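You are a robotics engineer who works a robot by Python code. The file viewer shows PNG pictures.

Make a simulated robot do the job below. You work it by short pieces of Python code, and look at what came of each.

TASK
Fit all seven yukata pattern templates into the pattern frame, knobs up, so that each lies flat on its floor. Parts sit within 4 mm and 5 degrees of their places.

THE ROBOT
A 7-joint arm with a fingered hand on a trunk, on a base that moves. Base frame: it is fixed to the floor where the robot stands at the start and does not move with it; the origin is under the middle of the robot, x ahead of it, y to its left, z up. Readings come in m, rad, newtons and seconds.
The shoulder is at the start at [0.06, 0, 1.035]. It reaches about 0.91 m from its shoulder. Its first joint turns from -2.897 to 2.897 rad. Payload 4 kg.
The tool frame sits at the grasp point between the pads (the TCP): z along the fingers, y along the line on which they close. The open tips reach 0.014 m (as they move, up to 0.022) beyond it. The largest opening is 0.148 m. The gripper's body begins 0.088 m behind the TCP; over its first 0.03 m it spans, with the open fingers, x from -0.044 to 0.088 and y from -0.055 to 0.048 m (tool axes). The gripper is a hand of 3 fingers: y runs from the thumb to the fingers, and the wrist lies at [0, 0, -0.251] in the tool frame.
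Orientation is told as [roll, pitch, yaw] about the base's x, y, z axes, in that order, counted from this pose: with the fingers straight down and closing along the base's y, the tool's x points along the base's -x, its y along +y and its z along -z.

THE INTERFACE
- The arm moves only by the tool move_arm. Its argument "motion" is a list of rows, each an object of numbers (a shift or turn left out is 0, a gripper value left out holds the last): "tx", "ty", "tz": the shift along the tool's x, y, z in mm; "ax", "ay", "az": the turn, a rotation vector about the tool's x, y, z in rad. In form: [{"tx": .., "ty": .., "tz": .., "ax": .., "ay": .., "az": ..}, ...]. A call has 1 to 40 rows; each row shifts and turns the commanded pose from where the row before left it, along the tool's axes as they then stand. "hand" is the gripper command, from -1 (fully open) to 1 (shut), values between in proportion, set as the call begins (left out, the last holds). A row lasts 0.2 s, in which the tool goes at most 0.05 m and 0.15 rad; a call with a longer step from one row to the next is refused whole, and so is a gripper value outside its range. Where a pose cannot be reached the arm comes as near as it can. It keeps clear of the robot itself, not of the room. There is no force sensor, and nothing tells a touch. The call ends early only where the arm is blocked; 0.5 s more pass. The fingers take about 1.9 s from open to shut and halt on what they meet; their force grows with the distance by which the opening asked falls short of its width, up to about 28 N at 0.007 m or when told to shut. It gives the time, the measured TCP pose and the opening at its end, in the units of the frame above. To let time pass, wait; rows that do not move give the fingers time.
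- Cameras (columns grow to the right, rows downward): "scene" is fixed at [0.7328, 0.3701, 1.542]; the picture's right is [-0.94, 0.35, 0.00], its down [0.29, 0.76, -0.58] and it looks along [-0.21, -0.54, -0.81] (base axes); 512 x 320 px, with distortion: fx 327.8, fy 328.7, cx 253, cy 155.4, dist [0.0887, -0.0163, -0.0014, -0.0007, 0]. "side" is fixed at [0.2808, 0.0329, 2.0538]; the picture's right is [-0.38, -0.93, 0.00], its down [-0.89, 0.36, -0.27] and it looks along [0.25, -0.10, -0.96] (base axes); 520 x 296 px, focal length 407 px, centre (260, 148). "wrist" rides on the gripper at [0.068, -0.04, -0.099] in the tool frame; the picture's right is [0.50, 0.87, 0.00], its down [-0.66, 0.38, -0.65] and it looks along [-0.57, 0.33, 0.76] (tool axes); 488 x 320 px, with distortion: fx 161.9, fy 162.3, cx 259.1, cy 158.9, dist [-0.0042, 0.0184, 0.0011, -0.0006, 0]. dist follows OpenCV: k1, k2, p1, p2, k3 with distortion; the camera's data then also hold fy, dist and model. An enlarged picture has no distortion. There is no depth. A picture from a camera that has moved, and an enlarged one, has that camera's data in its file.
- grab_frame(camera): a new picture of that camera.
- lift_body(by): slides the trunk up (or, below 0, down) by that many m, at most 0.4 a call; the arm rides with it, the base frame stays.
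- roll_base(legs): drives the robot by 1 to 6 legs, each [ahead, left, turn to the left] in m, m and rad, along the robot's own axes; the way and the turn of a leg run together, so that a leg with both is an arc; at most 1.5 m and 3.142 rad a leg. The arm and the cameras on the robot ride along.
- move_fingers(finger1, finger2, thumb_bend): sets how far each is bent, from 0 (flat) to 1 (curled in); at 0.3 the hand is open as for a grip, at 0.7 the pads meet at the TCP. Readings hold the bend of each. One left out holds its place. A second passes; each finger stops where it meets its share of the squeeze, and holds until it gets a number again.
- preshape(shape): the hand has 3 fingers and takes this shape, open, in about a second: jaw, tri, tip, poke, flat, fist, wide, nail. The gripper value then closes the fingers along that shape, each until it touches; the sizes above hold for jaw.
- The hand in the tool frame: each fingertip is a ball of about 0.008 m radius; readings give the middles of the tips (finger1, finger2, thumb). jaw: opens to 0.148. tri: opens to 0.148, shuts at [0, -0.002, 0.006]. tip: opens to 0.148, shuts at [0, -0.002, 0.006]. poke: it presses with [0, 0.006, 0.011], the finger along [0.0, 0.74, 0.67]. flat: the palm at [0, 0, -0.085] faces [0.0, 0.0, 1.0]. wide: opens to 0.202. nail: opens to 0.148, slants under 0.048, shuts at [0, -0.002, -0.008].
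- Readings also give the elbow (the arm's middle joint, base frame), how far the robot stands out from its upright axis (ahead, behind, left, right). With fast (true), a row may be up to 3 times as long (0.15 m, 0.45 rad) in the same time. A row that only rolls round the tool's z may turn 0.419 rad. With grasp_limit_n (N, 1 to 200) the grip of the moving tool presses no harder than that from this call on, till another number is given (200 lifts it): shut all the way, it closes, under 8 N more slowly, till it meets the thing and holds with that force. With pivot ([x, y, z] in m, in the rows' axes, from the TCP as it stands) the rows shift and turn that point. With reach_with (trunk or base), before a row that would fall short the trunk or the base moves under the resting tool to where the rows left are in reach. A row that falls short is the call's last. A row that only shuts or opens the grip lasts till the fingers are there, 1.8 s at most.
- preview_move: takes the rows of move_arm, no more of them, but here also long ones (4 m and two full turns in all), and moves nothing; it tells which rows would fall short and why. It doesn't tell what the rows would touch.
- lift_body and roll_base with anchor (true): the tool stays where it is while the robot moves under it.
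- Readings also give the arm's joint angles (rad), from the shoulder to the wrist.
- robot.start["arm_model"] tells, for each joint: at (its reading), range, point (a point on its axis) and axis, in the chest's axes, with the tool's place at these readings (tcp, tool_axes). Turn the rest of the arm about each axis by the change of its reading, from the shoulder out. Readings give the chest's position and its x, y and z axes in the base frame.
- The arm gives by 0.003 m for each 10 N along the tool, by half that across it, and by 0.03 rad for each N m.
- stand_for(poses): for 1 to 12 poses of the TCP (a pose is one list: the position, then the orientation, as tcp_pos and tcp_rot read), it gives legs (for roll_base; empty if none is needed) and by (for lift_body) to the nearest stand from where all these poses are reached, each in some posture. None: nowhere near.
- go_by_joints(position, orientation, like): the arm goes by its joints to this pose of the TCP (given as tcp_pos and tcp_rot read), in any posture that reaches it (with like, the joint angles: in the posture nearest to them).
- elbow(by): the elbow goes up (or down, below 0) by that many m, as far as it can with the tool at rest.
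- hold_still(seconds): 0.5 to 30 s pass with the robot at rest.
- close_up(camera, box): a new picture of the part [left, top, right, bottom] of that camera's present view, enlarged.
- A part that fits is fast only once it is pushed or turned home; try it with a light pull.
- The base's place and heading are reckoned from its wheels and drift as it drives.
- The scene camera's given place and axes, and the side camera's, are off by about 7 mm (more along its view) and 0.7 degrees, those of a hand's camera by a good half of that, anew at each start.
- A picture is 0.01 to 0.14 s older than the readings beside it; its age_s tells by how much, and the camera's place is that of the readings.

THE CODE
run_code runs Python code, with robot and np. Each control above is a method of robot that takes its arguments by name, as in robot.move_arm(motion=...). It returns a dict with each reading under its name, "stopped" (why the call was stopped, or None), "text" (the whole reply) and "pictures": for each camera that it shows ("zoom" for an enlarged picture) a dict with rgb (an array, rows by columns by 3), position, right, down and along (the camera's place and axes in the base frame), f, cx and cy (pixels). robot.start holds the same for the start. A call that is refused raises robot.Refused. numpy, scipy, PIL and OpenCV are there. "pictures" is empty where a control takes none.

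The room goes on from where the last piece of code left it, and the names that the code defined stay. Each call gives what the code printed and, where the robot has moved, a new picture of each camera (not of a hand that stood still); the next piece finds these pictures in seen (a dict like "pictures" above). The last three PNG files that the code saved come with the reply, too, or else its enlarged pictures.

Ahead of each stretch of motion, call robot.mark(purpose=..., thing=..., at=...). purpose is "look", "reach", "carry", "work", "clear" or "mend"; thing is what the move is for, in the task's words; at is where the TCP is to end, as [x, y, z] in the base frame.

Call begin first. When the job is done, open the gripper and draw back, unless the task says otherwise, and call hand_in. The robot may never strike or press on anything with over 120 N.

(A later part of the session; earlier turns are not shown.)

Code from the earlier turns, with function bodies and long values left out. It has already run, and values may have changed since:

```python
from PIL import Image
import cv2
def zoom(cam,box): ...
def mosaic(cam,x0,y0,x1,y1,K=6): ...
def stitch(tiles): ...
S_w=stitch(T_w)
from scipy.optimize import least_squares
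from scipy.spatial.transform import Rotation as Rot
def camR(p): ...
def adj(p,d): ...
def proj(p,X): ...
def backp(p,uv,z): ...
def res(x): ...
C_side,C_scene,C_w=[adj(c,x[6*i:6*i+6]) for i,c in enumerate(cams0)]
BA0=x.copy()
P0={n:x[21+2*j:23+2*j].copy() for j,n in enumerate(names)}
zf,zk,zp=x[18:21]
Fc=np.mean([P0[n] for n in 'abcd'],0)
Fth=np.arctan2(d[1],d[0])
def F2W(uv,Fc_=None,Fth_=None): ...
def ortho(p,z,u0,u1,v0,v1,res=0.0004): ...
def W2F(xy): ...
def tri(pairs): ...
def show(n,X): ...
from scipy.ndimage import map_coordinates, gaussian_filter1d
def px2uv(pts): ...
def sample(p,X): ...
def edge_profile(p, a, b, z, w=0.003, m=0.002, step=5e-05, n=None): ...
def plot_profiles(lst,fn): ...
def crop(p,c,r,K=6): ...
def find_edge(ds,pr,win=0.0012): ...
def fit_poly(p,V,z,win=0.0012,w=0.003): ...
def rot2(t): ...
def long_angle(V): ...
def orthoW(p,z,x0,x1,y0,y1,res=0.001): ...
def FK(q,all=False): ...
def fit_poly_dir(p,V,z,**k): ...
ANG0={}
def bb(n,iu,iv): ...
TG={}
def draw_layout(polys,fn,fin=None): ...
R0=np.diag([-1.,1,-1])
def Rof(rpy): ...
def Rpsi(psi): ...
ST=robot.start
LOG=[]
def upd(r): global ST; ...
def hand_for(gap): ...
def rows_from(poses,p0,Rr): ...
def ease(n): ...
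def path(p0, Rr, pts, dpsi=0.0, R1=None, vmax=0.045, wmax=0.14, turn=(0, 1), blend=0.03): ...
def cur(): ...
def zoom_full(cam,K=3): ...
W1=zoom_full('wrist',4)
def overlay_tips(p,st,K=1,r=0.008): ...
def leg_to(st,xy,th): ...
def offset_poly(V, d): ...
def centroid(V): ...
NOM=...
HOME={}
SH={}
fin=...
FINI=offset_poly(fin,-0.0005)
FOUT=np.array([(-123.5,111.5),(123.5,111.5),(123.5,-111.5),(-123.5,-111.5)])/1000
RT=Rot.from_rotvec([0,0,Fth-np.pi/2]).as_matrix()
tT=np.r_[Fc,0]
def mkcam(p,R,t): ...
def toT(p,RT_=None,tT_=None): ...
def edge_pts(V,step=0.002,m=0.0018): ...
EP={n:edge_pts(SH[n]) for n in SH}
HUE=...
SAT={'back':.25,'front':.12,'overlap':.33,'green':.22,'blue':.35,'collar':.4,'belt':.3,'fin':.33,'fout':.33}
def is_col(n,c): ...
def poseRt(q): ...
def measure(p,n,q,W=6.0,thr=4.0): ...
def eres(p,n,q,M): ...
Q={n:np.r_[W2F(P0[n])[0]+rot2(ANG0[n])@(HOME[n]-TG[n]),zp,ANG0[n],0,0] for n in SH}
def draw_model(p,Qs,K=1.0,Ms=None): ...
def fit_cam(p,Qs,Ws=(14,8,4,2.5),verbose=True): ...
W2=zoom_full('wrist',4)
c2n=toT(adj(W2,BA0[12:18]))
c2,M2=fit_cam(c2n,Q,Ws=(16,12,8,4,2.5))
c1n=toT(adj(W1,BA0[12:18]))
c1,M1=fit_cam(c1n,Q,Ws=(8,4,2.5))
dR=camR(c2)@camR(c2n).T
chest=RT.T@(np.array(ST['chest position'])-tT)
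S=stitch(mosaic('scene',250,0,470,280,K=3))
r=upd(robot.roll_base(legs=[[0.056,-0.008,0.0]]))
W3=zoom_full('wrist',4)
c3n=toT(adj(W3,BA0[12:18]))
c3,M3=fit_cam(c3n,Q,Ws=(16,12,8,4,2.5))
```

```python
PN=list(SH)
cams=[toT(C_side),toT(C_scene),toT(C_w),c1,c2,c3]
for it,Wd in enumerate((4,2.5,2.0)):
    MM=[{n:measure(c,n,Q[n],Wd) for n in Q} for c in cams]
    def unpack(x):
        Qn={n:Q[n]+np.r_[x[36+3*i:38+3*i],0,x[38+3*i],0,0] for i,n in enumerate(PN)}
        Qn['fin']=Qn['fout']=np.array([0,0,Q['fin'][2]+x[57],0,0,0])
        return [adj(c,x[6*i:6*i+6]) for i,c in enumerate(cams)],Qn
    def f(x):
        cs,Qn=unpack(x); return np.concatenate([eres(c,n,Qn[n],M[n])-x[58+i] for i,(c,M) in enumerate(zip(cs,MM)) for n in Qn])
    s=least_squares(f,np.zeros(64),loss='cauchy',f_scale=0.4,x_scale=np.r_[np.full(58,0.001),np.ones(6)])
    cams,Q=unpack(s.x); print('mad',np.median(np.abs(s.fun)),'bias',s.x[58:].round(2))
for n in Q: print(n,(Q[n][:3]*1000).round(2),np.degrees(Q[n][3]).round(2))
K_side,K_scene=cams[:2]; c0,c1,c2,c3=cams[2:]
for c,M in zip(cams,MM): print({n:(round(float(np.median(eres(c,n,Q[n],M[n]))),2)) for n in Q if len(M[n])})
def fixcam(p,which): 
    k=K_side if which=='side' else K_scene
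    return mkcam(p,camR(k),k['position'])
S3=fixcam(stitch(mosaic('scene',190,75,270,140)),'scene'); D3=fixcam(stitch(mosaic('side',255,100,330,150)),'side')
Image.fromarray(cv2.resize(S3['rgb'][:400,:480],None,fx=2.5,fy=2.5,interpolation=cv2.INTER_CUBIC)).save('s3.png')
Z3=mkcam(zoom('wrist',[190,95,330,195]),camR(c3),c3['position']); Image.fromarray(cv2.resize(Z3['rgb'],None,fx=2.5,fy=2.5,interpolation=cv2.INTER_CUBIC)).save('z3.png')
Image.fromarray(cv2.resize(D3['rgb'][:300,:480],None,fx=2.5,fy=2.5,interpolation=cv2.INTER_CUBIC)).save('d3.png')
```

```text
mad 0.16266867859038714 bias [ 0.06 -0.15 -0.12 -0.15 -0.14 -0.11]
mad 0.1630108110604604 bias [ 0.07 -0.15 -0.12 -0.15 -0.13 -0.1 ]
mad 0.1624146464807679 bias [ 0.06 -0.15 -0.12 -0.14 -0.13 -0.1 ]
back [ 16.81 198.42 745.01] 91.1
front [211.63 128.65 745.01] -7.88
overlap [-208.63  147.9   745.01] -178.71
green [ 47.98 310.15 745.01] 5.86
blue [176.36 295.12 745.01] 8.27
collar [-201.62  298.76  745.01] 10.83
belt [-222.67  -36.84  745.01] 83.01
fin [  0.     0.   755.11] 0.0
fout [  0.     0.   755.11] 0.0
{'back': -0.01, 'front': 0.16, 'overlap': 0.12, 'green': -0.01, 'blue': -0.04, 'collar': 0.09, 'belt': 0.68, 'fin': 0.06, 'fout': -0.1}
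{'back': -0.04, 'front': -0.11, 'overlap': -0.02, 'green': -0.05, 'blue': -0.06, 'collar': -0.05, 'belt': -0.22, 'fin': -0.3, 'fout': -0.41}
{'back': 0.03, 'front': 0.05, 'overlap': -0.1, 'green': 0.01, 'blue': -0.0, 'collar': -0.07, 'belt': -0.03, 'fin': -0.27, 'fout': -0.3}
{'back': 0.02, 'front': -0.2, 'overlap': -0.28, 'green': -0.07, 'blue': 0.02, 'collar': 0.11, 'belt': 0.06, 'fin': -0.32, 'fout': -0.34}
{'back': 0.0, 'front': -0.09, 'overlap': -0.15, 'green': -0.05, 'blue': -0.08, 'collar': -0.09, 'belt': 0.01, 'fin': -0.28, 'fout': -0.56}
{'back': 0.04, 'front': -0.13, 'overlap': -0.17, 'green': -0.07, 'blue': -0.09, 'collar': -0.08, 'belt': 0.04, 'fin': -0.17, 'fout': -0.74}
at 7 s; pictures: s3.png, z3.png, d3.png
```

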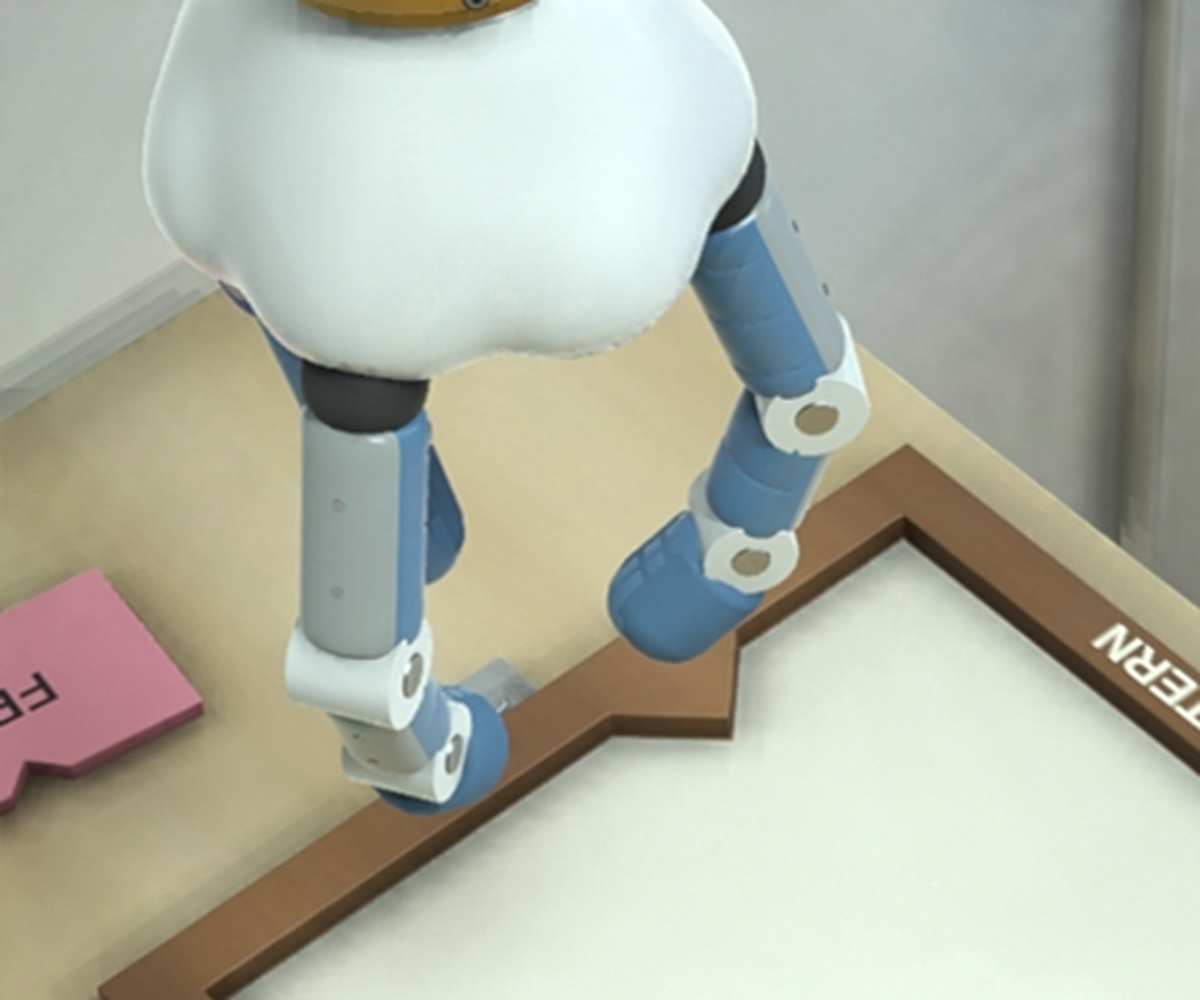

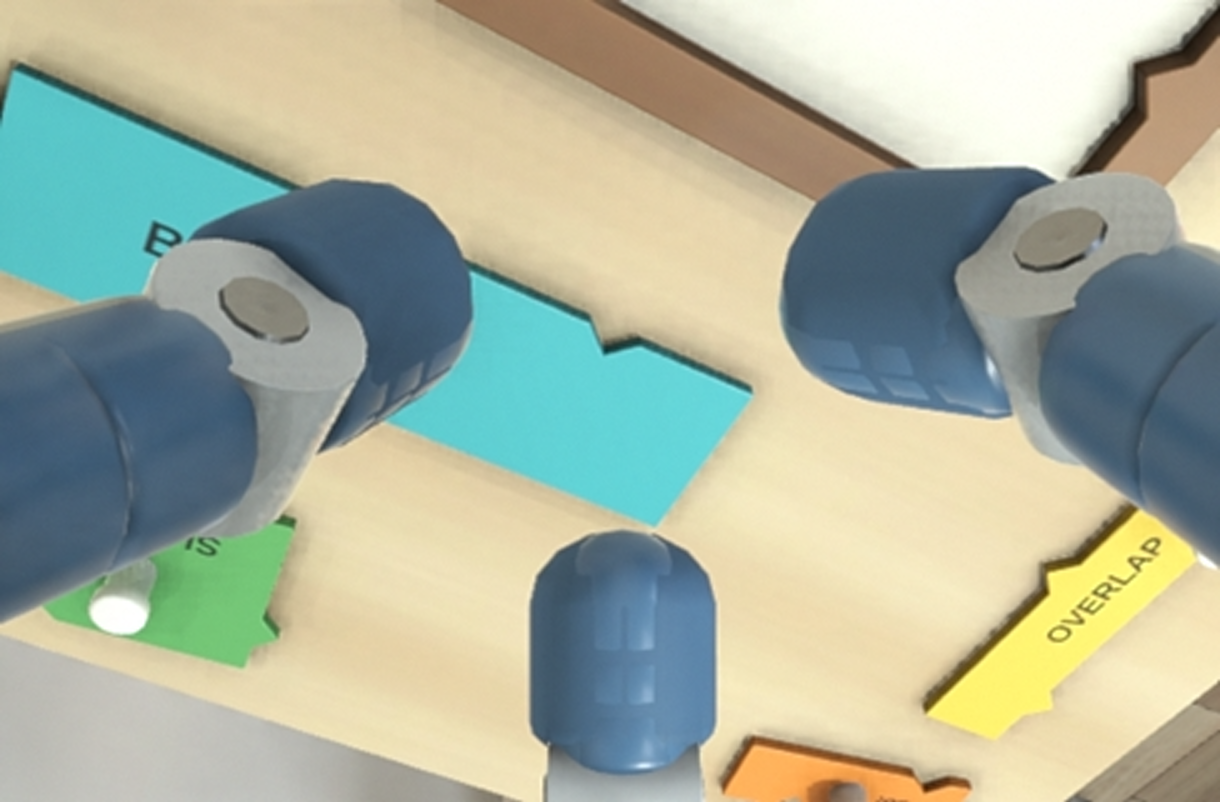

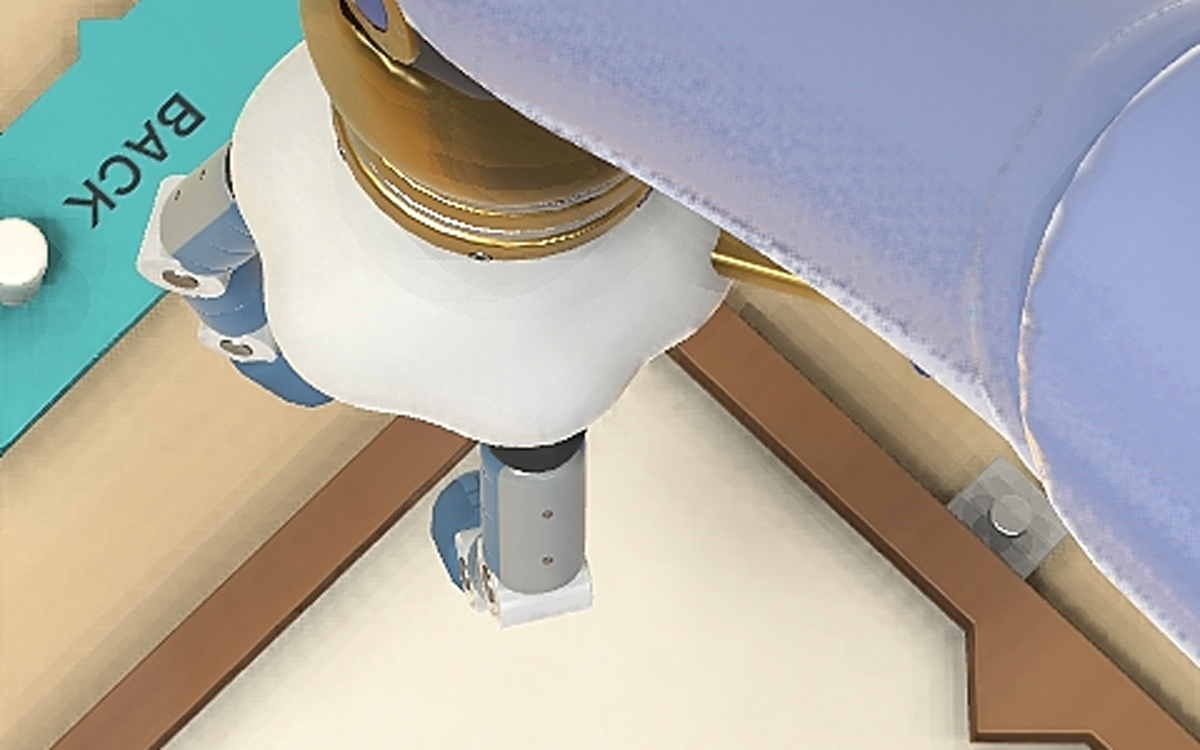

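```python
def un(p,K): return (np.array(p,float)+0.5)/K-0.5
FA={'f1':np.radians(30),'f2':np.radians(150),'th':np.radians(270)}
capobs=[(Z3,'th',1,0,un((264,310),2.5)),(Z3,'f1',-1,0,un((1060,240),2.5)),(c3,'th',1,1,un((399,413),.7)),(c3,'f1',-1,1,un((974,416),.7)),
(S3,'f2',-1,1,un((414,675),2.5)),(S3,'f2',-1,0,un((453,752),2.5)),(S3,'f1',1,1,un((816,419),2.5)),(S3,'f1',1,0,un((750,562),2.5)),
(D3,'f2',-1,1,un((180,279),2.5)),(D3,'f2',-1,0,un((236,348),2.5)),(D3,'f1',1,1,un((489,585),2.5)),(D3,'f1',1,0,un((464,575),2.5))]
sil=[(S3,'f1',p) for p in [(608,600),(620,637),(650,658),(680,660),(625,562)]]+[(Z3,'f1',p) for p in [(781,300),(790,245),(825,190),(800,360),(830,392)]]+[(Z3,'th',p) for p in [(472,295),(455,235),(400,190),(460,340)]]+[(Z3,'f2',p) for p in [(532,600),(570,545),(622,529),(680,548),(715,600)]]+[(S3,'f2',p) for p in [(508,745),(495,785),(450,812),(410,811),(490,705)]]
Rtool0=RT.T@Rof(ST['tcp_rot']); ptool0=RT.T@(np.array(ST['tcp_pos'])-tT)
def fres(x):
    R=Rot.from_rotvec([0,0,x[3]]).as_matrix()@Rtool0; o=ptool0+x[:3]; r=[]
    for c,fn,sg,j,uv in capobs:
        a=FA[fn]; rr,zz,ww=x[4+3*j:7+3*j]; X=o+R@np.array([rr*np.cos(a)-sg*ww*np.sin(a),rr*np.sin(a)+sg*ww*np.cos(a),zz])
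        r+=list((proj(c,X)[0]-uv)*np.linalg.norm(X-c['position'])/c['f']*1000/0.3)
    for c,fn,uv in sil:
        a=FA[fn]; X=o+R@np.array([x[10]*np.cos(a),x[10]*np.sin(a),0.0145-x[11]]); uv=un(uv,2.5)
        d=camR(c)@np.array([(uv[0]-c['cx'])/c['f'],(uv[1]-c['cy'])/c['f'],1]); d/=np.linalg.norm(d); v=X-c['position']
        r.append((np.linalg.norm(v-(v@d)*d)-x[11])*1000/0.5)
    return np.array(r)
s=least_squares(fres,[0,0,0,0,0.04,-0.005,0.009,0.055,-0.03,0.01,0.027,0.01],x_scale=0.001); xf=s.x
print((xf*1000).round(1),s.fun.round(1))
Rtool=Rot.from_rotvec([0,0,xf[3]]).as_matrix()@Rtool0; ptool=ptool0+xf[:3]
print('cam in tool',(Rtool.T@(c3['position']-ptool)).round(4),'nominal',(Rof(ST['tcp_rot']).T@(W3['position']-np.array(ST['tcp_pos']))).round(4))
# knob heads: circle fit on the bright top face; frame floor; piece thickness
def orthoT(p,z,c,hw,res):
    us=np.arange(c[0]-hw,c[0]+hw,res); vs=np.arange(c[1]+hw,c[1]-hw,-res); U,V=np.meshgrid(us,vs)
    uv=proj(p,np.c_[U.ravel(),V.ravel(),np.full(U.size,z)]).astype(np.float32)
    return cv2.remap(p['rgb'],uv[:,0].reshape(U.shape),uv[:,1].reshape(U.shape),cv2.INTER_CUBIC)
KN={n:TG[n]-HOME[n] for n in PN}
def knob_xy(n,q=None):
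    q=Q[n] if q is None else q; return q[:2]+rot2(q[3])@KN[n]
rows_=[]
for c in (K_side,K_scene,c0,c2):
    row=[]
    for n in PN:
        im=orthoT(c,0.763,knob_xy(n),0.0125,0.000125)[:200,:200].copy(); cv2.circle(im,(100,100),64,(255,0,0),1); cv2.circle(im,(100,100),1,(255,0,0),1); row.append(im)
    rows_.append(np.hstack(row))
Image.fromarray(np.vstack(rows_)).save('knobs.png')
```

```text
[ -1.8   0.4  -1.1   1.8  39.8 -11.4   7.5  53.3 -43.4   8.8  28.4  10.7] [-12.  -12.   -3.4   4.5   8.    5.3   3.    0.9   0.1   2.2   1.2  -1.6   2.5  -0.8  -3.5  -0.8  -4.    1.3   2.7   0.1  -1.1   1.5   0.3  -4.8   0.7   0.5  -0.3  -1.1  -0.7   0.5   0.5   1.4   0.6   0.8   0.1   0.1
  -0.9  -0.6   0.1   0.3   0.   -0.4  -0.8  -0.7  -1.2  -0.5   2.3  -0.7]
cam in tool [ 0.0647 -0.04   -0.0961] nominal [ 0.0685 -0.0401 -0.0994]
at 7 s; pictures: knobs.png
```

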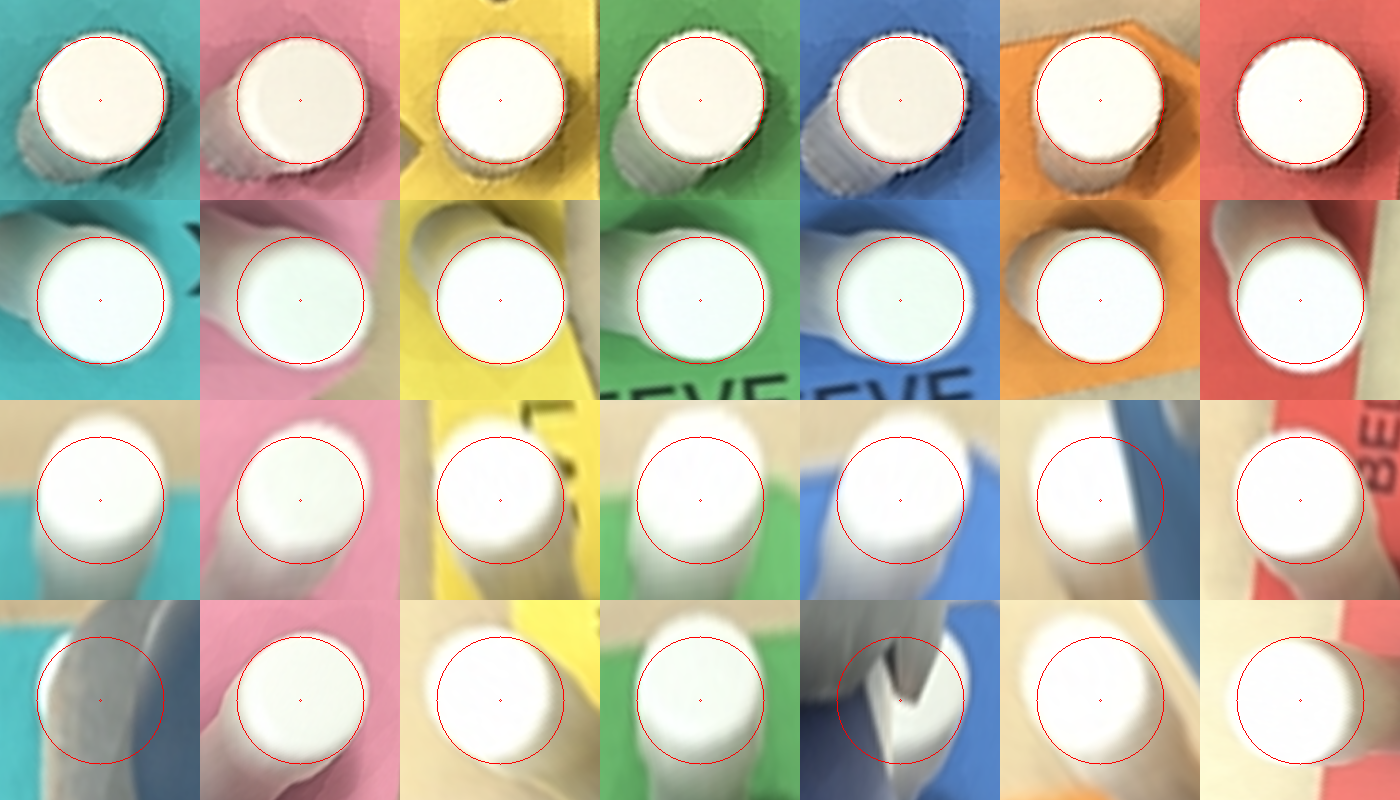

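```python
capobs=[o for o in capobs if o[1]!='th']
s=least_squares(fres,xf,x_scale=0.001); xf=s.x
print((xf*1000).round(1),s.fun.round(1))
Rtool=Rot.from_rotvec([0,0,xf[3]]).as_matrix()@Rtool0; ptool=ptool0+xf[:3]
HE_t=Rtool.T@(c3['position']-ptool); HE_R=Rtool.T@camR(c3); print('cam in tool',HE_t.round(4))
for c,W_ in ((c0,dict(S_w,st=robot.start)),(c1,W1),(c2,W2),(c3,W3)):
    Rt=camR(c)@HE_R.T; pt=c['position']-Rt@HE_t
    print((pt-RT.T@(np.array(W_['st']['tcp_pos'])-tT)).round(4),Rot.from_matrix(Rt@(RT.T@Rof(W_['st']['tcp_rot'])).T).as_rotvec().round(4))
# heights of wall bottoms: colour along the vertical below a top edge
def vprof(p,a,b,z0,z1):
    zs=np.arange(z0,z1,-0.0001); XY=np.linspace(a,b,60)
    return z0-zs-0.007,np.array([sample(p,np.c_[XY,np.full(60,z)]).mean(0) for z in zs])
lst=[]
for lab,p,a,b in [('scene near',K_scene,(-0.08,-0.0965),(0.08,-0.0965)),('scene right',K_scene,(0.1085,0.0),(0.1085,0.08)),('w0 far',c0,(-0.08,0.0965),(0.06,0.0965)),('w3 left',c3,(-0.1085,-0.04),(-0.1085,0.04))]:
    lst.append((lab+' (0 = z 0.749)',*vprof(p,np.array(a),np.array(b),0.756,0.742)))
for lab,p,n,i in [('scene front',K_scene,'front',10),('w0 back',c0,'back',8),('w3 back',c3,'back',6),('w3 belt',c3,'belt',6)]:
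    V=SH[n]@rot2(Q[n][3]).T+Q[n][:2]
    if n=='back': i=5 if lab[1]=='0' else 5
    if n=='belt': i=4
    lst.append((lab+' (0 = z 0.740)',*vprof(p,V[i]*0.9+0.1*V[(i+1)%len(V)],V[i]*0.1+0.9*V[(i+1)%len(V)],0.747,0.733)))
plot_profiles(lst,'prof.png')
def knob_fit(n,cs,z=0.7648):
    out=[]
    for c in cs:
        k=knob_xy(n); away=k-c['position'][:2]; a0=np.arctan2(away[1],away[0]); P=[]
        for a in a0+np.radians(np.linspace(-85,85,35)):
            rs=np.arange(0.0055,0.0105,0.00005); e=np.array([np.cos(a),np.sin(a)])
            col=sample(c,np.c_[k+rs[:,None]*e,np.full(len(rs),z)]); g=-gaussian_filter1d(col.min(1),4,order=1); P.append(k+rs[np.argmax(g)]*e)
        out.append(np.array(P))
    P=np.vstack(out); s=least_squares(lambda x:(np.linalg.norm(P-x[:2],axis=1)-x[2])*1000,np.r_[knob_xy(n),0.008],loss='cauchy',f_scale=0.2,x_scale=0.001)
    return s.x,np.median(np.abs(s.fun))
for z in (0.7635,0.764,0.7645,0.765):
    o=[knob_fit(n,[K_side,K_scene,c0] if n!='collar' else [K_side,K_scene,c3],z) for n in PN]
    print(z,[round(a[1],2) for a in o],[round(a[0][2]*1000,1) for a in o],[(rot2(-Q[n][3])@(a[0][:2]-Q[n][:2])*1000+HOME[n]*1000).round(1).tolist() for n,a in zip(PN,o)])
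```

```text
[ -1.4   0.3  -1.1  -2.5  41.  -11.3   8.1  52.7 -43.    8.7  28.7  10.8] [-0.4  0.1 -0.4  0.6 -0.7  0.6  0.5  0.9  0.1 -0.3  0.4 -0.5 -0.7  0.5 -0.4 -0.2 -0.7 -0.5  0.2 -1.   0.6  0.8  0.1 -0.7 -1.3  0.2  0.1  0.7  0.6  0.8  0.8  0.2 -1.5  0.4 -1.  -0.5 -0.3 -0.2 -0.3 -0.3 -0.6 -0.1  2.2
 -0.8]
cam in tool [ 0.0643 -0.0398 -0.0961]
[ 0.0004 -0.0004 -0.002 ] [-0.0021  0.     -0.0028]
[ 0.0008 -0.0009 -0.002 ] [-0.0011  0.0002 -0.0024]
[-0.0019  0.0018 -0.0008] [-0.     -0.0001 -0.0023]
[-0.0014  0.0003 -0.0011] [-0.     -0.     -0.0025]
0.7635 [np.float64(0.12), np.float64(0.16), np.float64(0.09), np.float64(0.18), np.float64(0.19), np.float64(0.11), np.float64(0.15)] [np.float64(8.1), np.float64(8.0), np.float64(8.0), np.float64(8.0), np.float64(8.0), np.float64(8.0), np.float64(8.1)] [[-81.1, -0.1], [-30.8, -8.0], [8.0, 16.1], [64.1, 3.9], [64.1, -64.1], [65.9, 81.0], [65.8, 51.0]]
0.764 [np.float64(0.08), np.float64(0.1), np.float64(0.08), np.float64(0.12), np.float64(0.14), np.float64(0.1), np.float64(0.12)] [np.float64(7.9), np.float64(7.9), np.float64(7.9), np.float64(7.9), np.float64(7.9), np.float64(7.9), np.float64(8.0)] [[-81.1, 0.0], [-31.0, -8.0], [8.0, 16.1], [64.0, 3.9], [64.0, -64.0], [65.9, 81.0], [65.9, 51.0]]
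0.7645 [np.float64(0.08), np.float64(0.09), np.float64(0.1), np.float64(0.08), np.float64(0.09), np.float64(0.11), np.float64(0.08)] [np.float64(7.8), np.float64(7.7), np.float64(7.7), np.float64(7.8), np.float64(7.8), np.float64(7.8), np.float64(7.8)] [[-81.1, 0.0], [-31.0, -7.9], [8.1, 16.0], [63.9, 4.0], [64.0, -64.0], [65.9, 81.0], [66.0, 51.0]]
0.765 [np.float64(0.16), np.float64(0.11), np.float64(0.08), np.float64(0.11), np.float64(0.11), np.float64(0.09), np.float64(0.16)] [np.float64(7.5), np.float64(7.5), np.float64(7.5), np.float64(7.5), np.float64(7.5), np.float64(7.6), np.float64(7.6)] [[-81.1, 0.1], [-31.1, -8.0], [8.1, 16.1], [63.8, 3.9], [63.8, -64.1], [65.9, 80.9], [66.0, 51.0]]
at 7 s; pictures: prof.png
```

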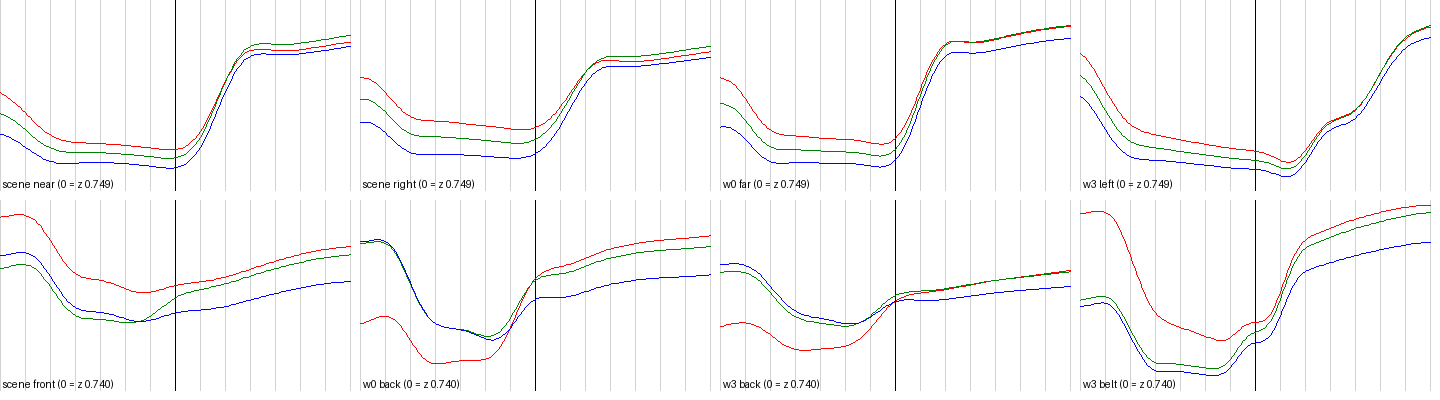

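```python
KH={'back':(-81,0),'front':(-31,-8),'overlap':(8,16),'green':(64,4),'blue':(64,-64),'collar':(66,81),'belt':(66,51)}
for n in PN:
    k=np.array(KH[n])/1000; d=k-HOME[n]
    Q[n]=Q[n].copy(); Q[n][:2]+=rot2(Q[n][3])@d; SH[n]=SH[n]-d; HOME[n]=k; EP[n]=edge_pts(SH[n],0.0015)
EP['fin']=edge_pts(FINI,0.0015)
SAT['fin']=SAT['fout']=0.22; SAT['overlap']=0.25
ZP=0.7450; ZIN=0.7511; GZ=0.0195
def toW(p): return [round(float(a),4) for a in RT@np.array(p)+tT]
def yawT(R): M=R@R0; return np.arctan2(M[1,0]-M[0,1],M[0,0]+M[1,1])
def tiltT(R): z=-R[:,2]; return np.array([-z[1],z[0]])
CMD=[ptool.copy(),Rpsi(yawT(Rtool))]; OFF=[xf[:3].copy(),xf[3]]
def odo_tool():
    return RT.T@(np.array(ST['tcp_pos'])-tT)+OFF[0], Rot.from_rotvec([0,0,OFF[1]]).as_matrix()@RT.T@Rof(ST['tcp_rot'])
def apply_rows(rows):
    for r in rows:
        CMD[0]=CMD[0]+CMD[1]@np.array([r['tx'],r['ty'],r['tz']])/1000; CMD[1]=CMD[1]@Rot.from_rotvec([r['ax'],r['ay'],r['az']]).as_matrix()
def run(rows,**k):
    r=upd(robot.move_arm(motion=rows,**k)); apply_rows(rows)
    if r['stopped']: print(r['text'])
    return r
def look_tool(skip=(),Ws=(16,10,5,2.5),K=4):
    Wp=zoom_full('wrist',K); p,R=odo_tool()
    c,M=fit_cam(mkcam(Wp,R@HE_R,p+R@HE_t),{n:q for n,q in Q.items() if n not in skip},Ws=Ws)
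    Rt=camR(c)@HE_R.T; pt=c['position']-Rt@HE_t
    print('tool',(pt*1000).round(2),'yaw',np.degrees(yawT(Rt)).round(2),'tilt',np.degrees(tiltT(Rt)).round(2),'| minus cmd',((pt-CMD[0])*1000).round(2),np.degrees(Rot.from_matrix(Rt@CMD[1].T).as_rotvec()).round(2),'| minus odo',((pt-p)*1000).round(2),np.degrees(Rot.from_matrix(Rt@R.T).as_rotvec()).round(2))
    return c,M,pt,Rt
n='back'; goal=np.r_[Q[n][:2],ZP+GZ]
robot.mark(purpose='reach',thing='BACK template',at=toW(goal))
dpsi=Q[n][3]-yawT(CMD[1]); print(np.degrees(dpsi))
rows=path(CMD[0],CMD[1],[goal+[0,0,0.07],goal+[0,0,0.025]],dpsi=dpsi)
r=run(rows)
c,M,pt,Rt=look_tool(); print('err',((pt-goal)*1000).round(2))
Image.fromarray(draw_model(c,Q,0.7,M)).save('w.png')
```

```text
2.199342466382057
t 8.8 pos [0.7113, -0.1358, 0.7922] rot [0.002, 0.0, 0.412] gap 0.0349 stopped None q [0.023, 0.853, -0.101, 1.639, 0.127, 0.656, -1.801] chest [0.1715, -0.2937, 1.0824]
n {'back': 1, 'front': 0, 'overlap': 106, 'green': 82, 'blue': 130, 'collar': 89, 'belt': 0, 'fin': 86, 'fout': 60} mad 0.26
tool [ 15.84 197.27 790.08] yaw 91.25 tilt [-0.1   0.05] | minus cmd [-0.46 -0.88  0.58] [-0.1   0.05  0.15] | minus odo [ 0.77  0.66 -1.03] [-0.09 -0.07  0.  ]
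err [-0.46 -0.88 25.58]
at 9 s; pictures: scene, wrist, side, w.png
```

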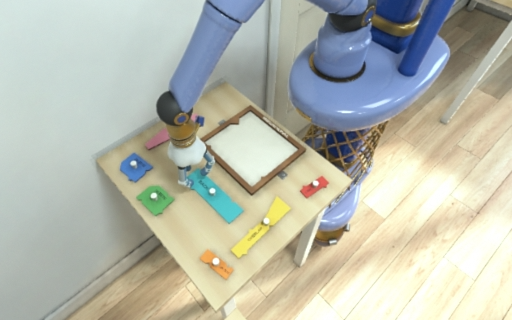

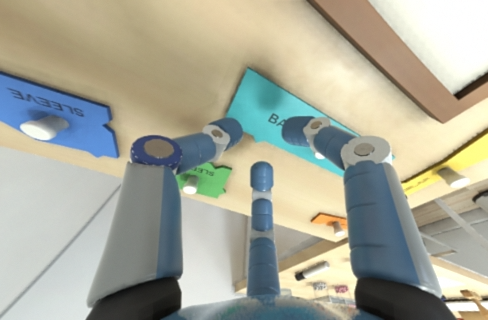

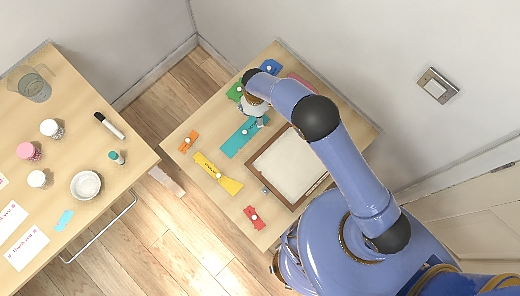

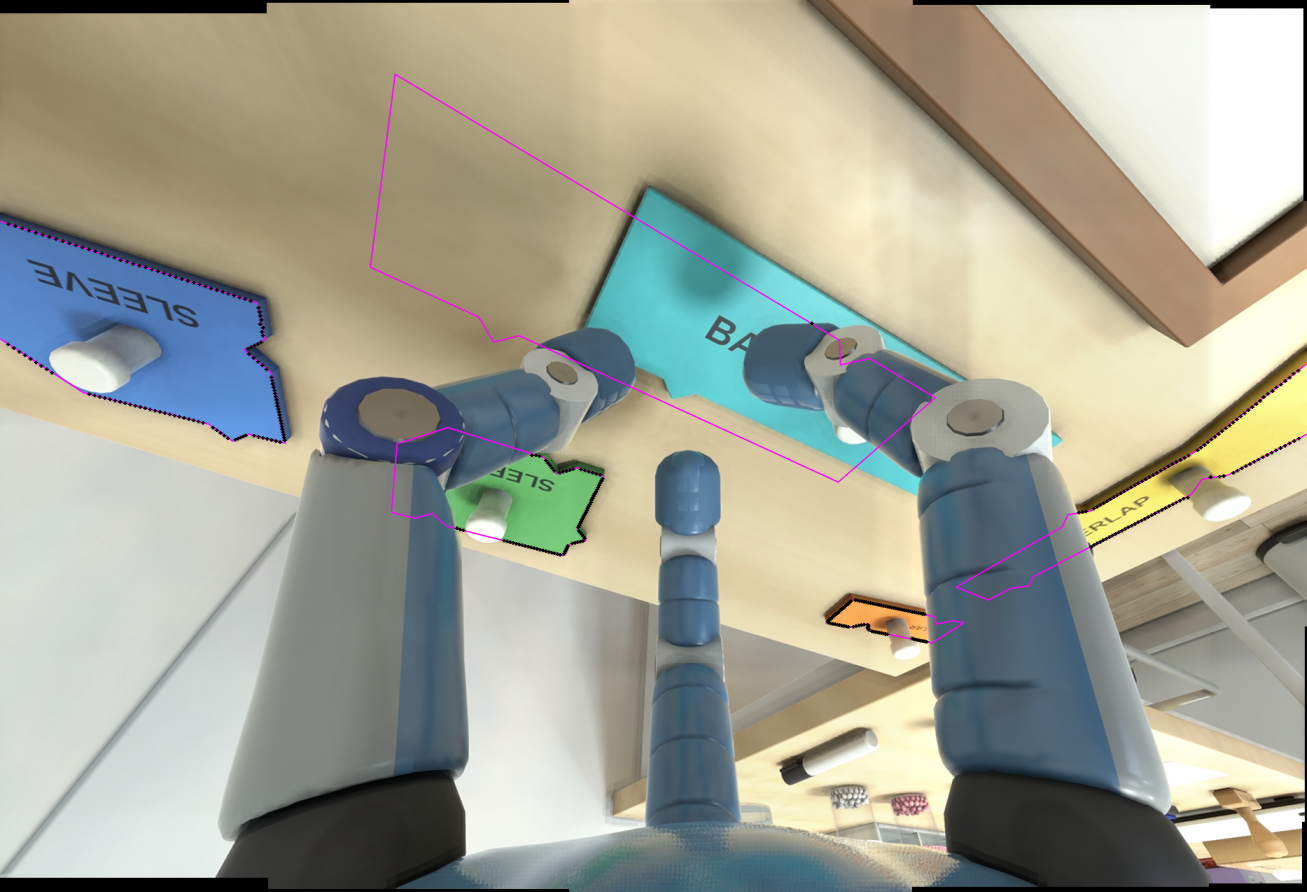

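```python
def zoom_area(cam,X,margin=0.015,K=6):
    # 6x mosaic of a fixed camera round the table points X
    k=K_side if cam=='side' else K_scene; p0=robot.start['pictures'][cam]
    c=(np.atleast_2d(X)-k['position'])@camR(k); xn=c[:,:2]/c[:,2:]
    if 'dist' in p0: r2=(xn**2).sum(1,keepdims=True); xn=xn*(1+p0['dist'][0]*r2+p0['dist'][1]*r2*r2)
    uv=xn*p0['f']+[p0['cx'],p0['cy']]; m=margin*p0['f']/c[:,2].mean()
    lo=np.maximum(uv.min(0)-m,0); hi=uv.max(0)+m
    return fixcam(stitch(mosaic(cam,lo[0],lo[1],max(hi[0],lo[0]+15),max(hi[1],lo[1]+15),K=K)),cam)
TABLE=np.array([(u,v,0.75) for u in(-0.27,0.27) for v in(-0.12,0.35)])
def fit_piece(n,q,cs,Ws=(8,4,2.5),free=(0,1,3),verbose=True,prior=None):
    q=np.array(q,float); free=list(free)
    for W in Ws:
        Ms=[measure(c,n,q,W) for c in cs]
        def full(x): qq=q.copy(); qq[free]+=x; return qq
        f=lambda x:np.concatenate([eres(c,n,full(x),M) for c,M in zip(cs,Ms)]+[x*3])
        s=least_squares(f,np.zeros(len(free)),loss='cauchy',f_scale=max(0.4,W/5),x_scale=0.001); q=full(s.x)
    if verbose: print(n,(q[:3]*1000).round(2),np.degrees(q[3:]).round(2),'n',[len(M) for M in Ms],'mad',[np.median(np.abs(eres(c,n,q,M))).round(2).item() if len(M) else None for c,M in zip(cs,Ms)])
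    return q,Ms
def survey():
    return [zoom_area('side',TABLE,0),zoom_area('scene',TABLE,0)]
def orthoV(p,z,u0=-0.28,u1=0.28,v0=-0.14,v1=0.38,res=0.0005,Qs=None):
    us=np.arange(u0,u1,res); vs=np.arange(v1,v0,-res); U,V=np.meshgrid(us,vs)
    uv=proj(p,np.c_[U.ravel(),V.ravel(),np.full(U.size,z)]).astype(np.float32)
    im=cv2.remap(p['rgb'],uv[:,0].reshape(U.shape),uv[:,1].reshape(U.shape),cv2.INTER_CUBIC)
    for n,q in (Qs or {}).items():
        Vv=FINI if n=='fin' else FOUT if n=='fout' else SH[n]; R,t=poseRt(q); X=np.c_[Vv,np.zeros(len(Vv))]@R.T+t
        X=backp(p,proj(p,X),z); pp=np.c_[(X[:,0]-u0)/res,(v1-X[:,1])/res]
        cv2.polylines(im,[np.round(pp*16).astype(np.int32)],True,(255,0,255),1,cv2.LINE_AA,4)
    return im
SV=survey()
Image.fromarray(orthoV(SV[1],ZP,Qs=Q)).save('o_scene.png'); Image.fromarray(orthoV(SV[0],ZP,Qs=Q)).save('o_side.png')
```

```text
at 9 s; pictures: o_scene.png, o_side.png
```

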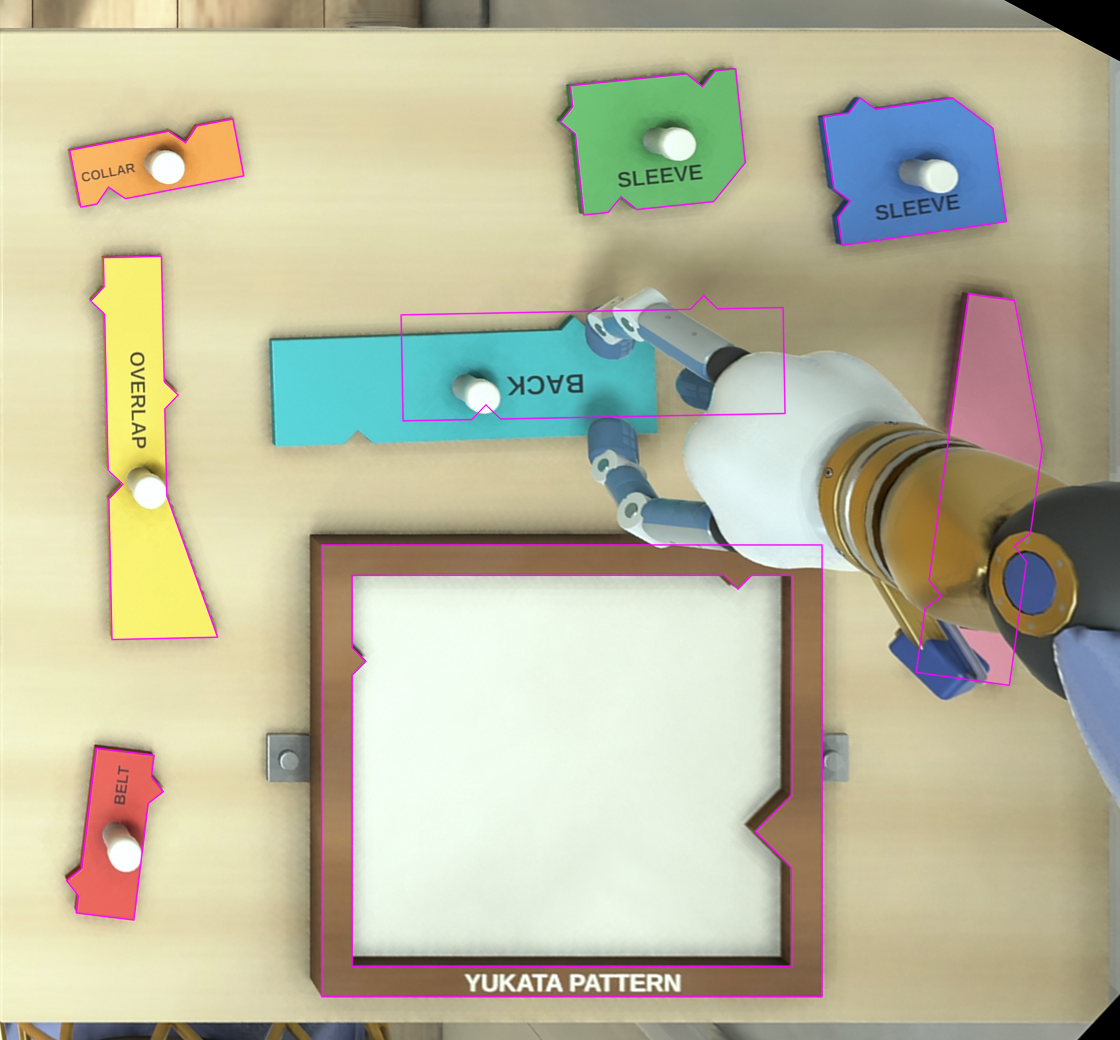

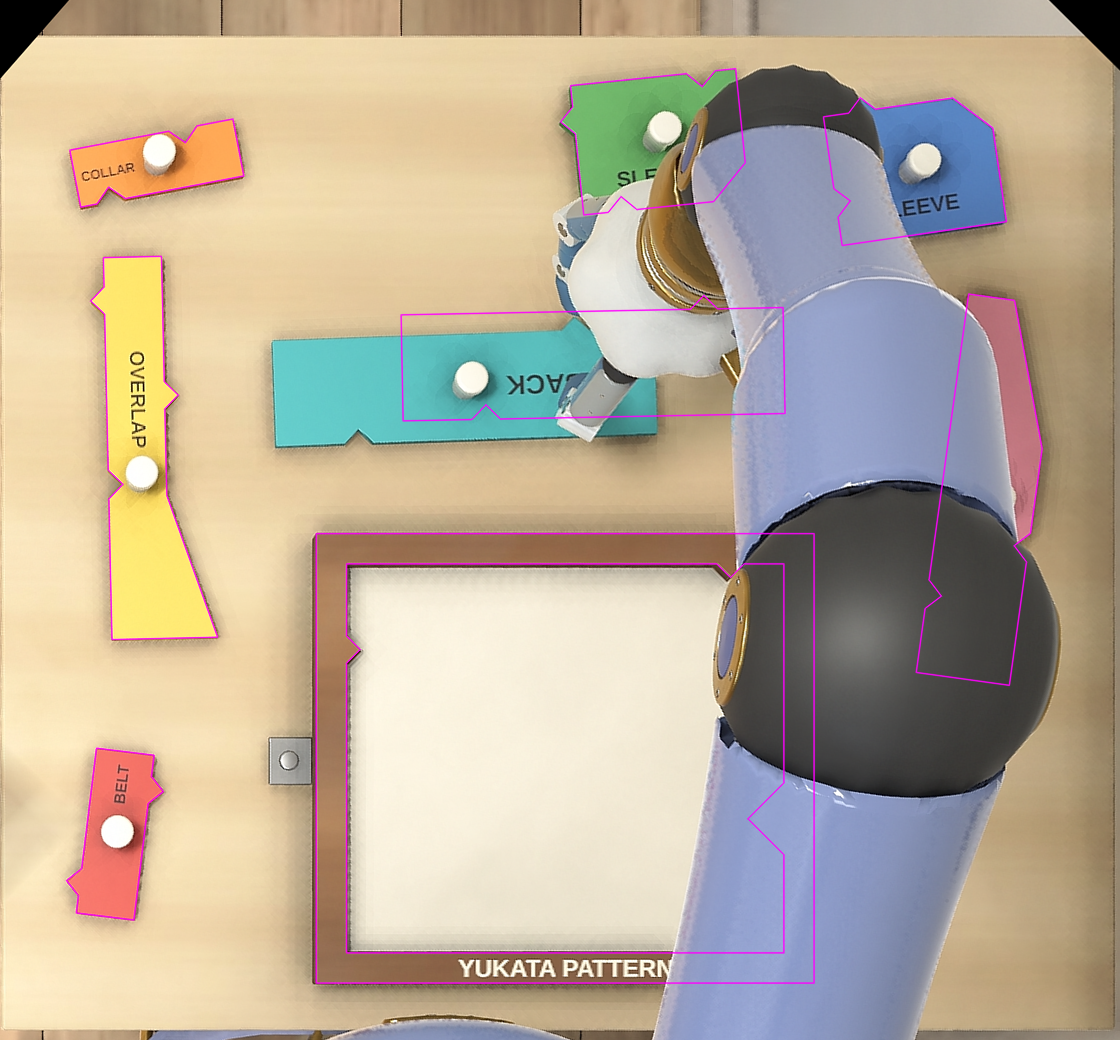

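```python
q=Q['back']+[-0.0645,-0.0115,0,np.radians(0.9),0,0]
Q['back'],_=fit_piece('back',q,SV+[c])
n='back'; goal=np.r_[Q[n][:2],ZP+GZ]
robot.mark(purpose='reach',thing='BACK template',at=toW(goal))
ERR=pt-CMD[0]
rows=path(CMD[0],CMD[1],[goal+[0,0,0.022]-ERR],dpsi=Q[n][3]-yawT(Rt))
r=run(rows)
c,M,pt,Rt=look_tool(); print('err',((pt-goal)*1000).round(2))
Image.fromarray(draw_model(c,Q,0.7,M)).save('w.png')
```

```text
back [-47.97 186.84 745.01] [91.97  0.    0.  ] n [272, 281, 216] mad [0.2, 0.24, 0.51]
t 9.6 pos [0.6794, -0.0821, 0.7887] rot [0.002, 0.0, 0.419] gap 0.0349 stopped None q [-0.117, 0.838, -0.119, 1.695, 0.154, 0.618, -1.707] chest [0.1715, -0.2937, 1.0819]
n {'back': 233, 'front': 0, 'overlap': 151, 'green': 73, 'blue': 38, 'collar': 127, 'belt': 0, 'fin': 68, 'fout': 52} mad 0.3
tool [-46.65 188.13 785.88] yaw 91.57 tilt [0.07 0.03] | minus cmd [ 0.86  0.4  -0.03] [ 0.07  0.03 -0.25] | minus odo [ 0.05  0.75 -1.72] [ 0.08 -0.08 -0.08]
err [ 1.32  1.28 21.38]
at 10 s; pictures: scene, wrist, side, w.png
```

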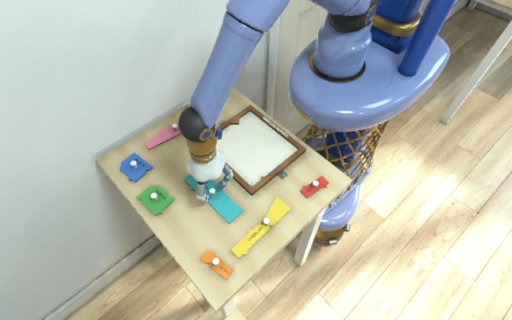

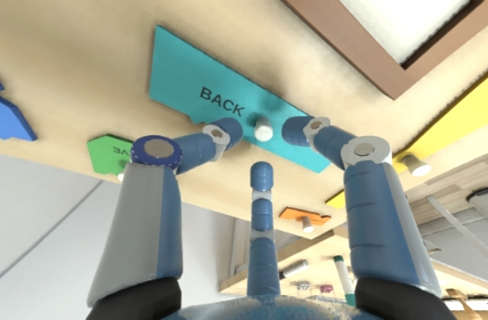

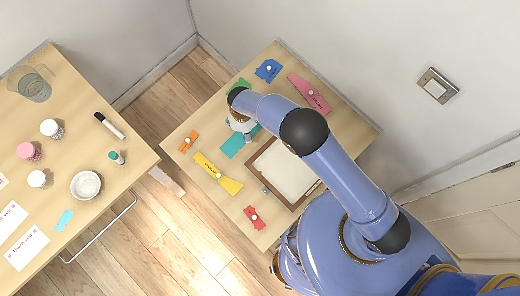

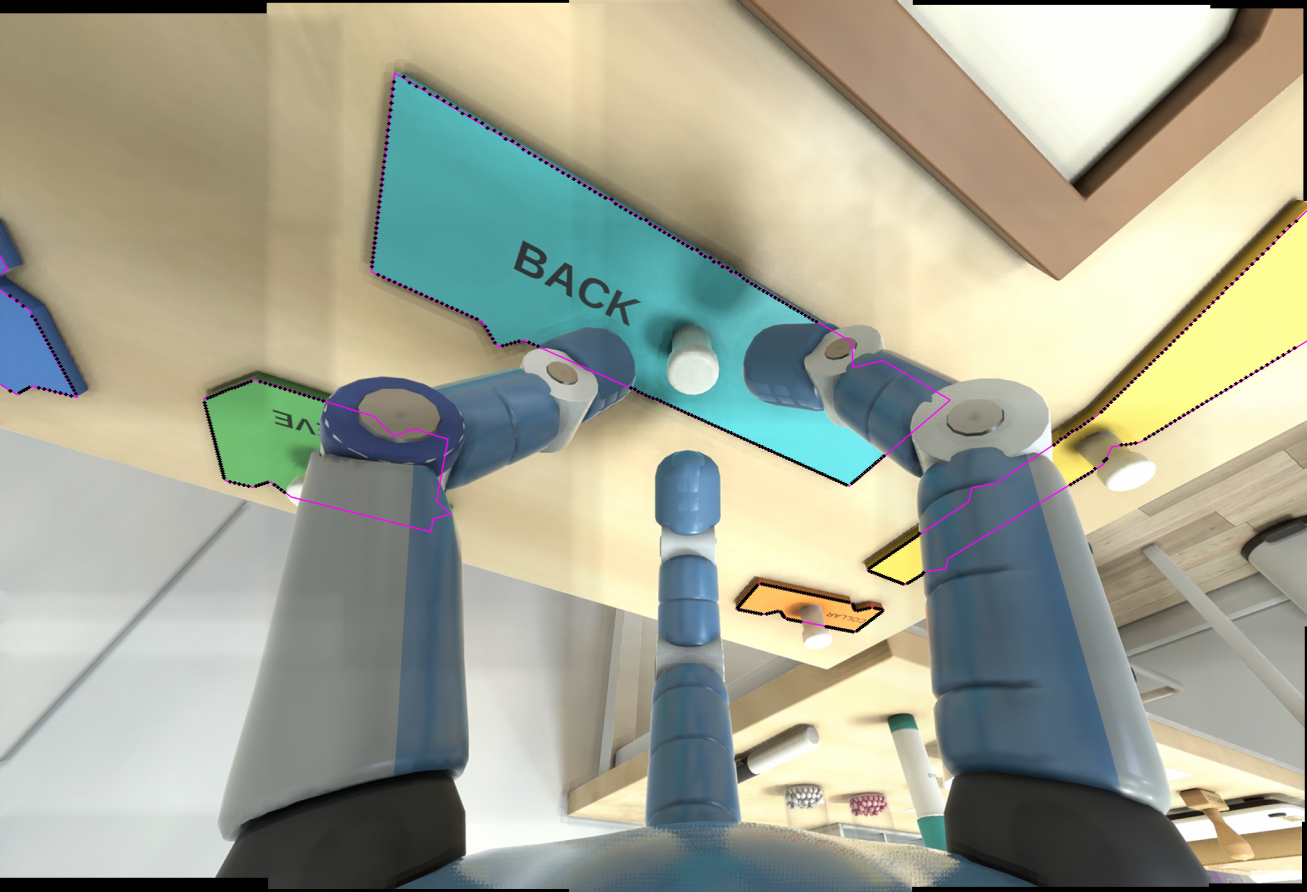

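```python
rows=path(CMD[0],CMD[1],[CMD[0]+(goal-pt)*[0.7,0.7,1]],vmax=0.012)
r=run(rows)
c,M,pt,Rt=look_tool(); print('err',((pt-goal)*1000).round(2))
ZERO=dict(tx=0.,ty=0.,tz=0.,ax=0.,ay=0.,az=0.)
if np.linalg.norm((pt-goal)[:2])<0.003 and len(M['back'])>100:
    r=run([ZERO],hand=1.0,grasp_limit_n=12); print(r['fingertips'],r['bend'])
    c,M,pt,Rt=look_tool(skip=('back',))
    SS=zoom_area('scene',[np.r_[Q[n][:2]+d,0.75] for d in ([-0.1,-0.04],[0.1,0.04],[-0.1,0.04],[0.1,-0.04])])
    q,Ms=fit_piece(n,Q[n],[c,SS],Ws=(16,8,4,2.5),free=range(6))
    Image.fromarray(draw_model(c,{**Q,n:q},0.7,{n:Ms[0]})).save('w.png')
    Z=zoom('wrist',[215,105,305,190]); Image.fromarray(cv2.resize(Z['rgb'],None,fx=2,fy=2,interpolation=cv2.INTER_CUBIC)).save('z.png')
    Z=zoom_area('scene',[np.r_[Q[n][:2],0.76]],0.04); Image.fromarray(cv2.resize(Z['rgb'][:260,:300],None,fx=3,fy=3,interpolation=cv2.INTER_CUBIC)).save('s.png')
```

```text
t 10.3 pos [0.6788, -0.0799, 0.766] rot [0.004, 0.002, 0.419] gap 0.0349 stopped None q [-0.11, 0.883, -0.106, 1.686, 0.155, 0.583, -1.707] chest [0.1716, -0.2936, 1.0819]
n {'back': 218, 'front': 0, 'overlap': 126, 'green': 78, 'blue': 0, 'collar': 127, 'belt': 0, 'fin': 60, 'fout': 47} mad 0.37
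tool [-48.02 187.37 765.  ] yaw 91.59 tilt [-0.06  0.17] | minus cmd [0.41 0.55 0.47] [-0.06  0.17 -0.23] | minus odo [ 0.95 -0.28  0.09] [ 0.06 -0.05 -0.06]
err [-0.05  0.53  0.5 ]
t 11.6 pos [0.6789, -0.0801, 0.7663] rot [0.004, 0.002, 0.419] gap 0.0094 stopped None q [-0.11, 0.883, -0.106, 1.686, 0.155, 0.581, -1.707] chest [0.1713, -0.2957, 1.0822]
[[0.012, 0.0069, 0.0065], [-0.0114, 0.0059, 0.0058], [0.0006, -0.0133, 0.0066]] [0.67, 0.67, 0.67]
n {'front': 0, 'overlap': 125, 'green': 104, 'blue': 0, 'collar': 127, 'belt': 0, 'fin': 60, 'fout': 47} mad 0.26
tool [-47.77 187.46 765.31] yaw 91.61 tilt [-0.03  0.16] | minus cmd [0.66 0.64 0.78] [-0.03  0.16 -0.21] | minus odo [ 0.98 -0.2   0.1 ] [ 0.09 -0.06 -0.04]
back [-47.84 187.03 745.06] [91.97 -0.46  0.05] n [209, 208] mad [0.19, 0.18]
at 12 s; pictures: scene, wrist, side, w.png, z.png, s.png
```

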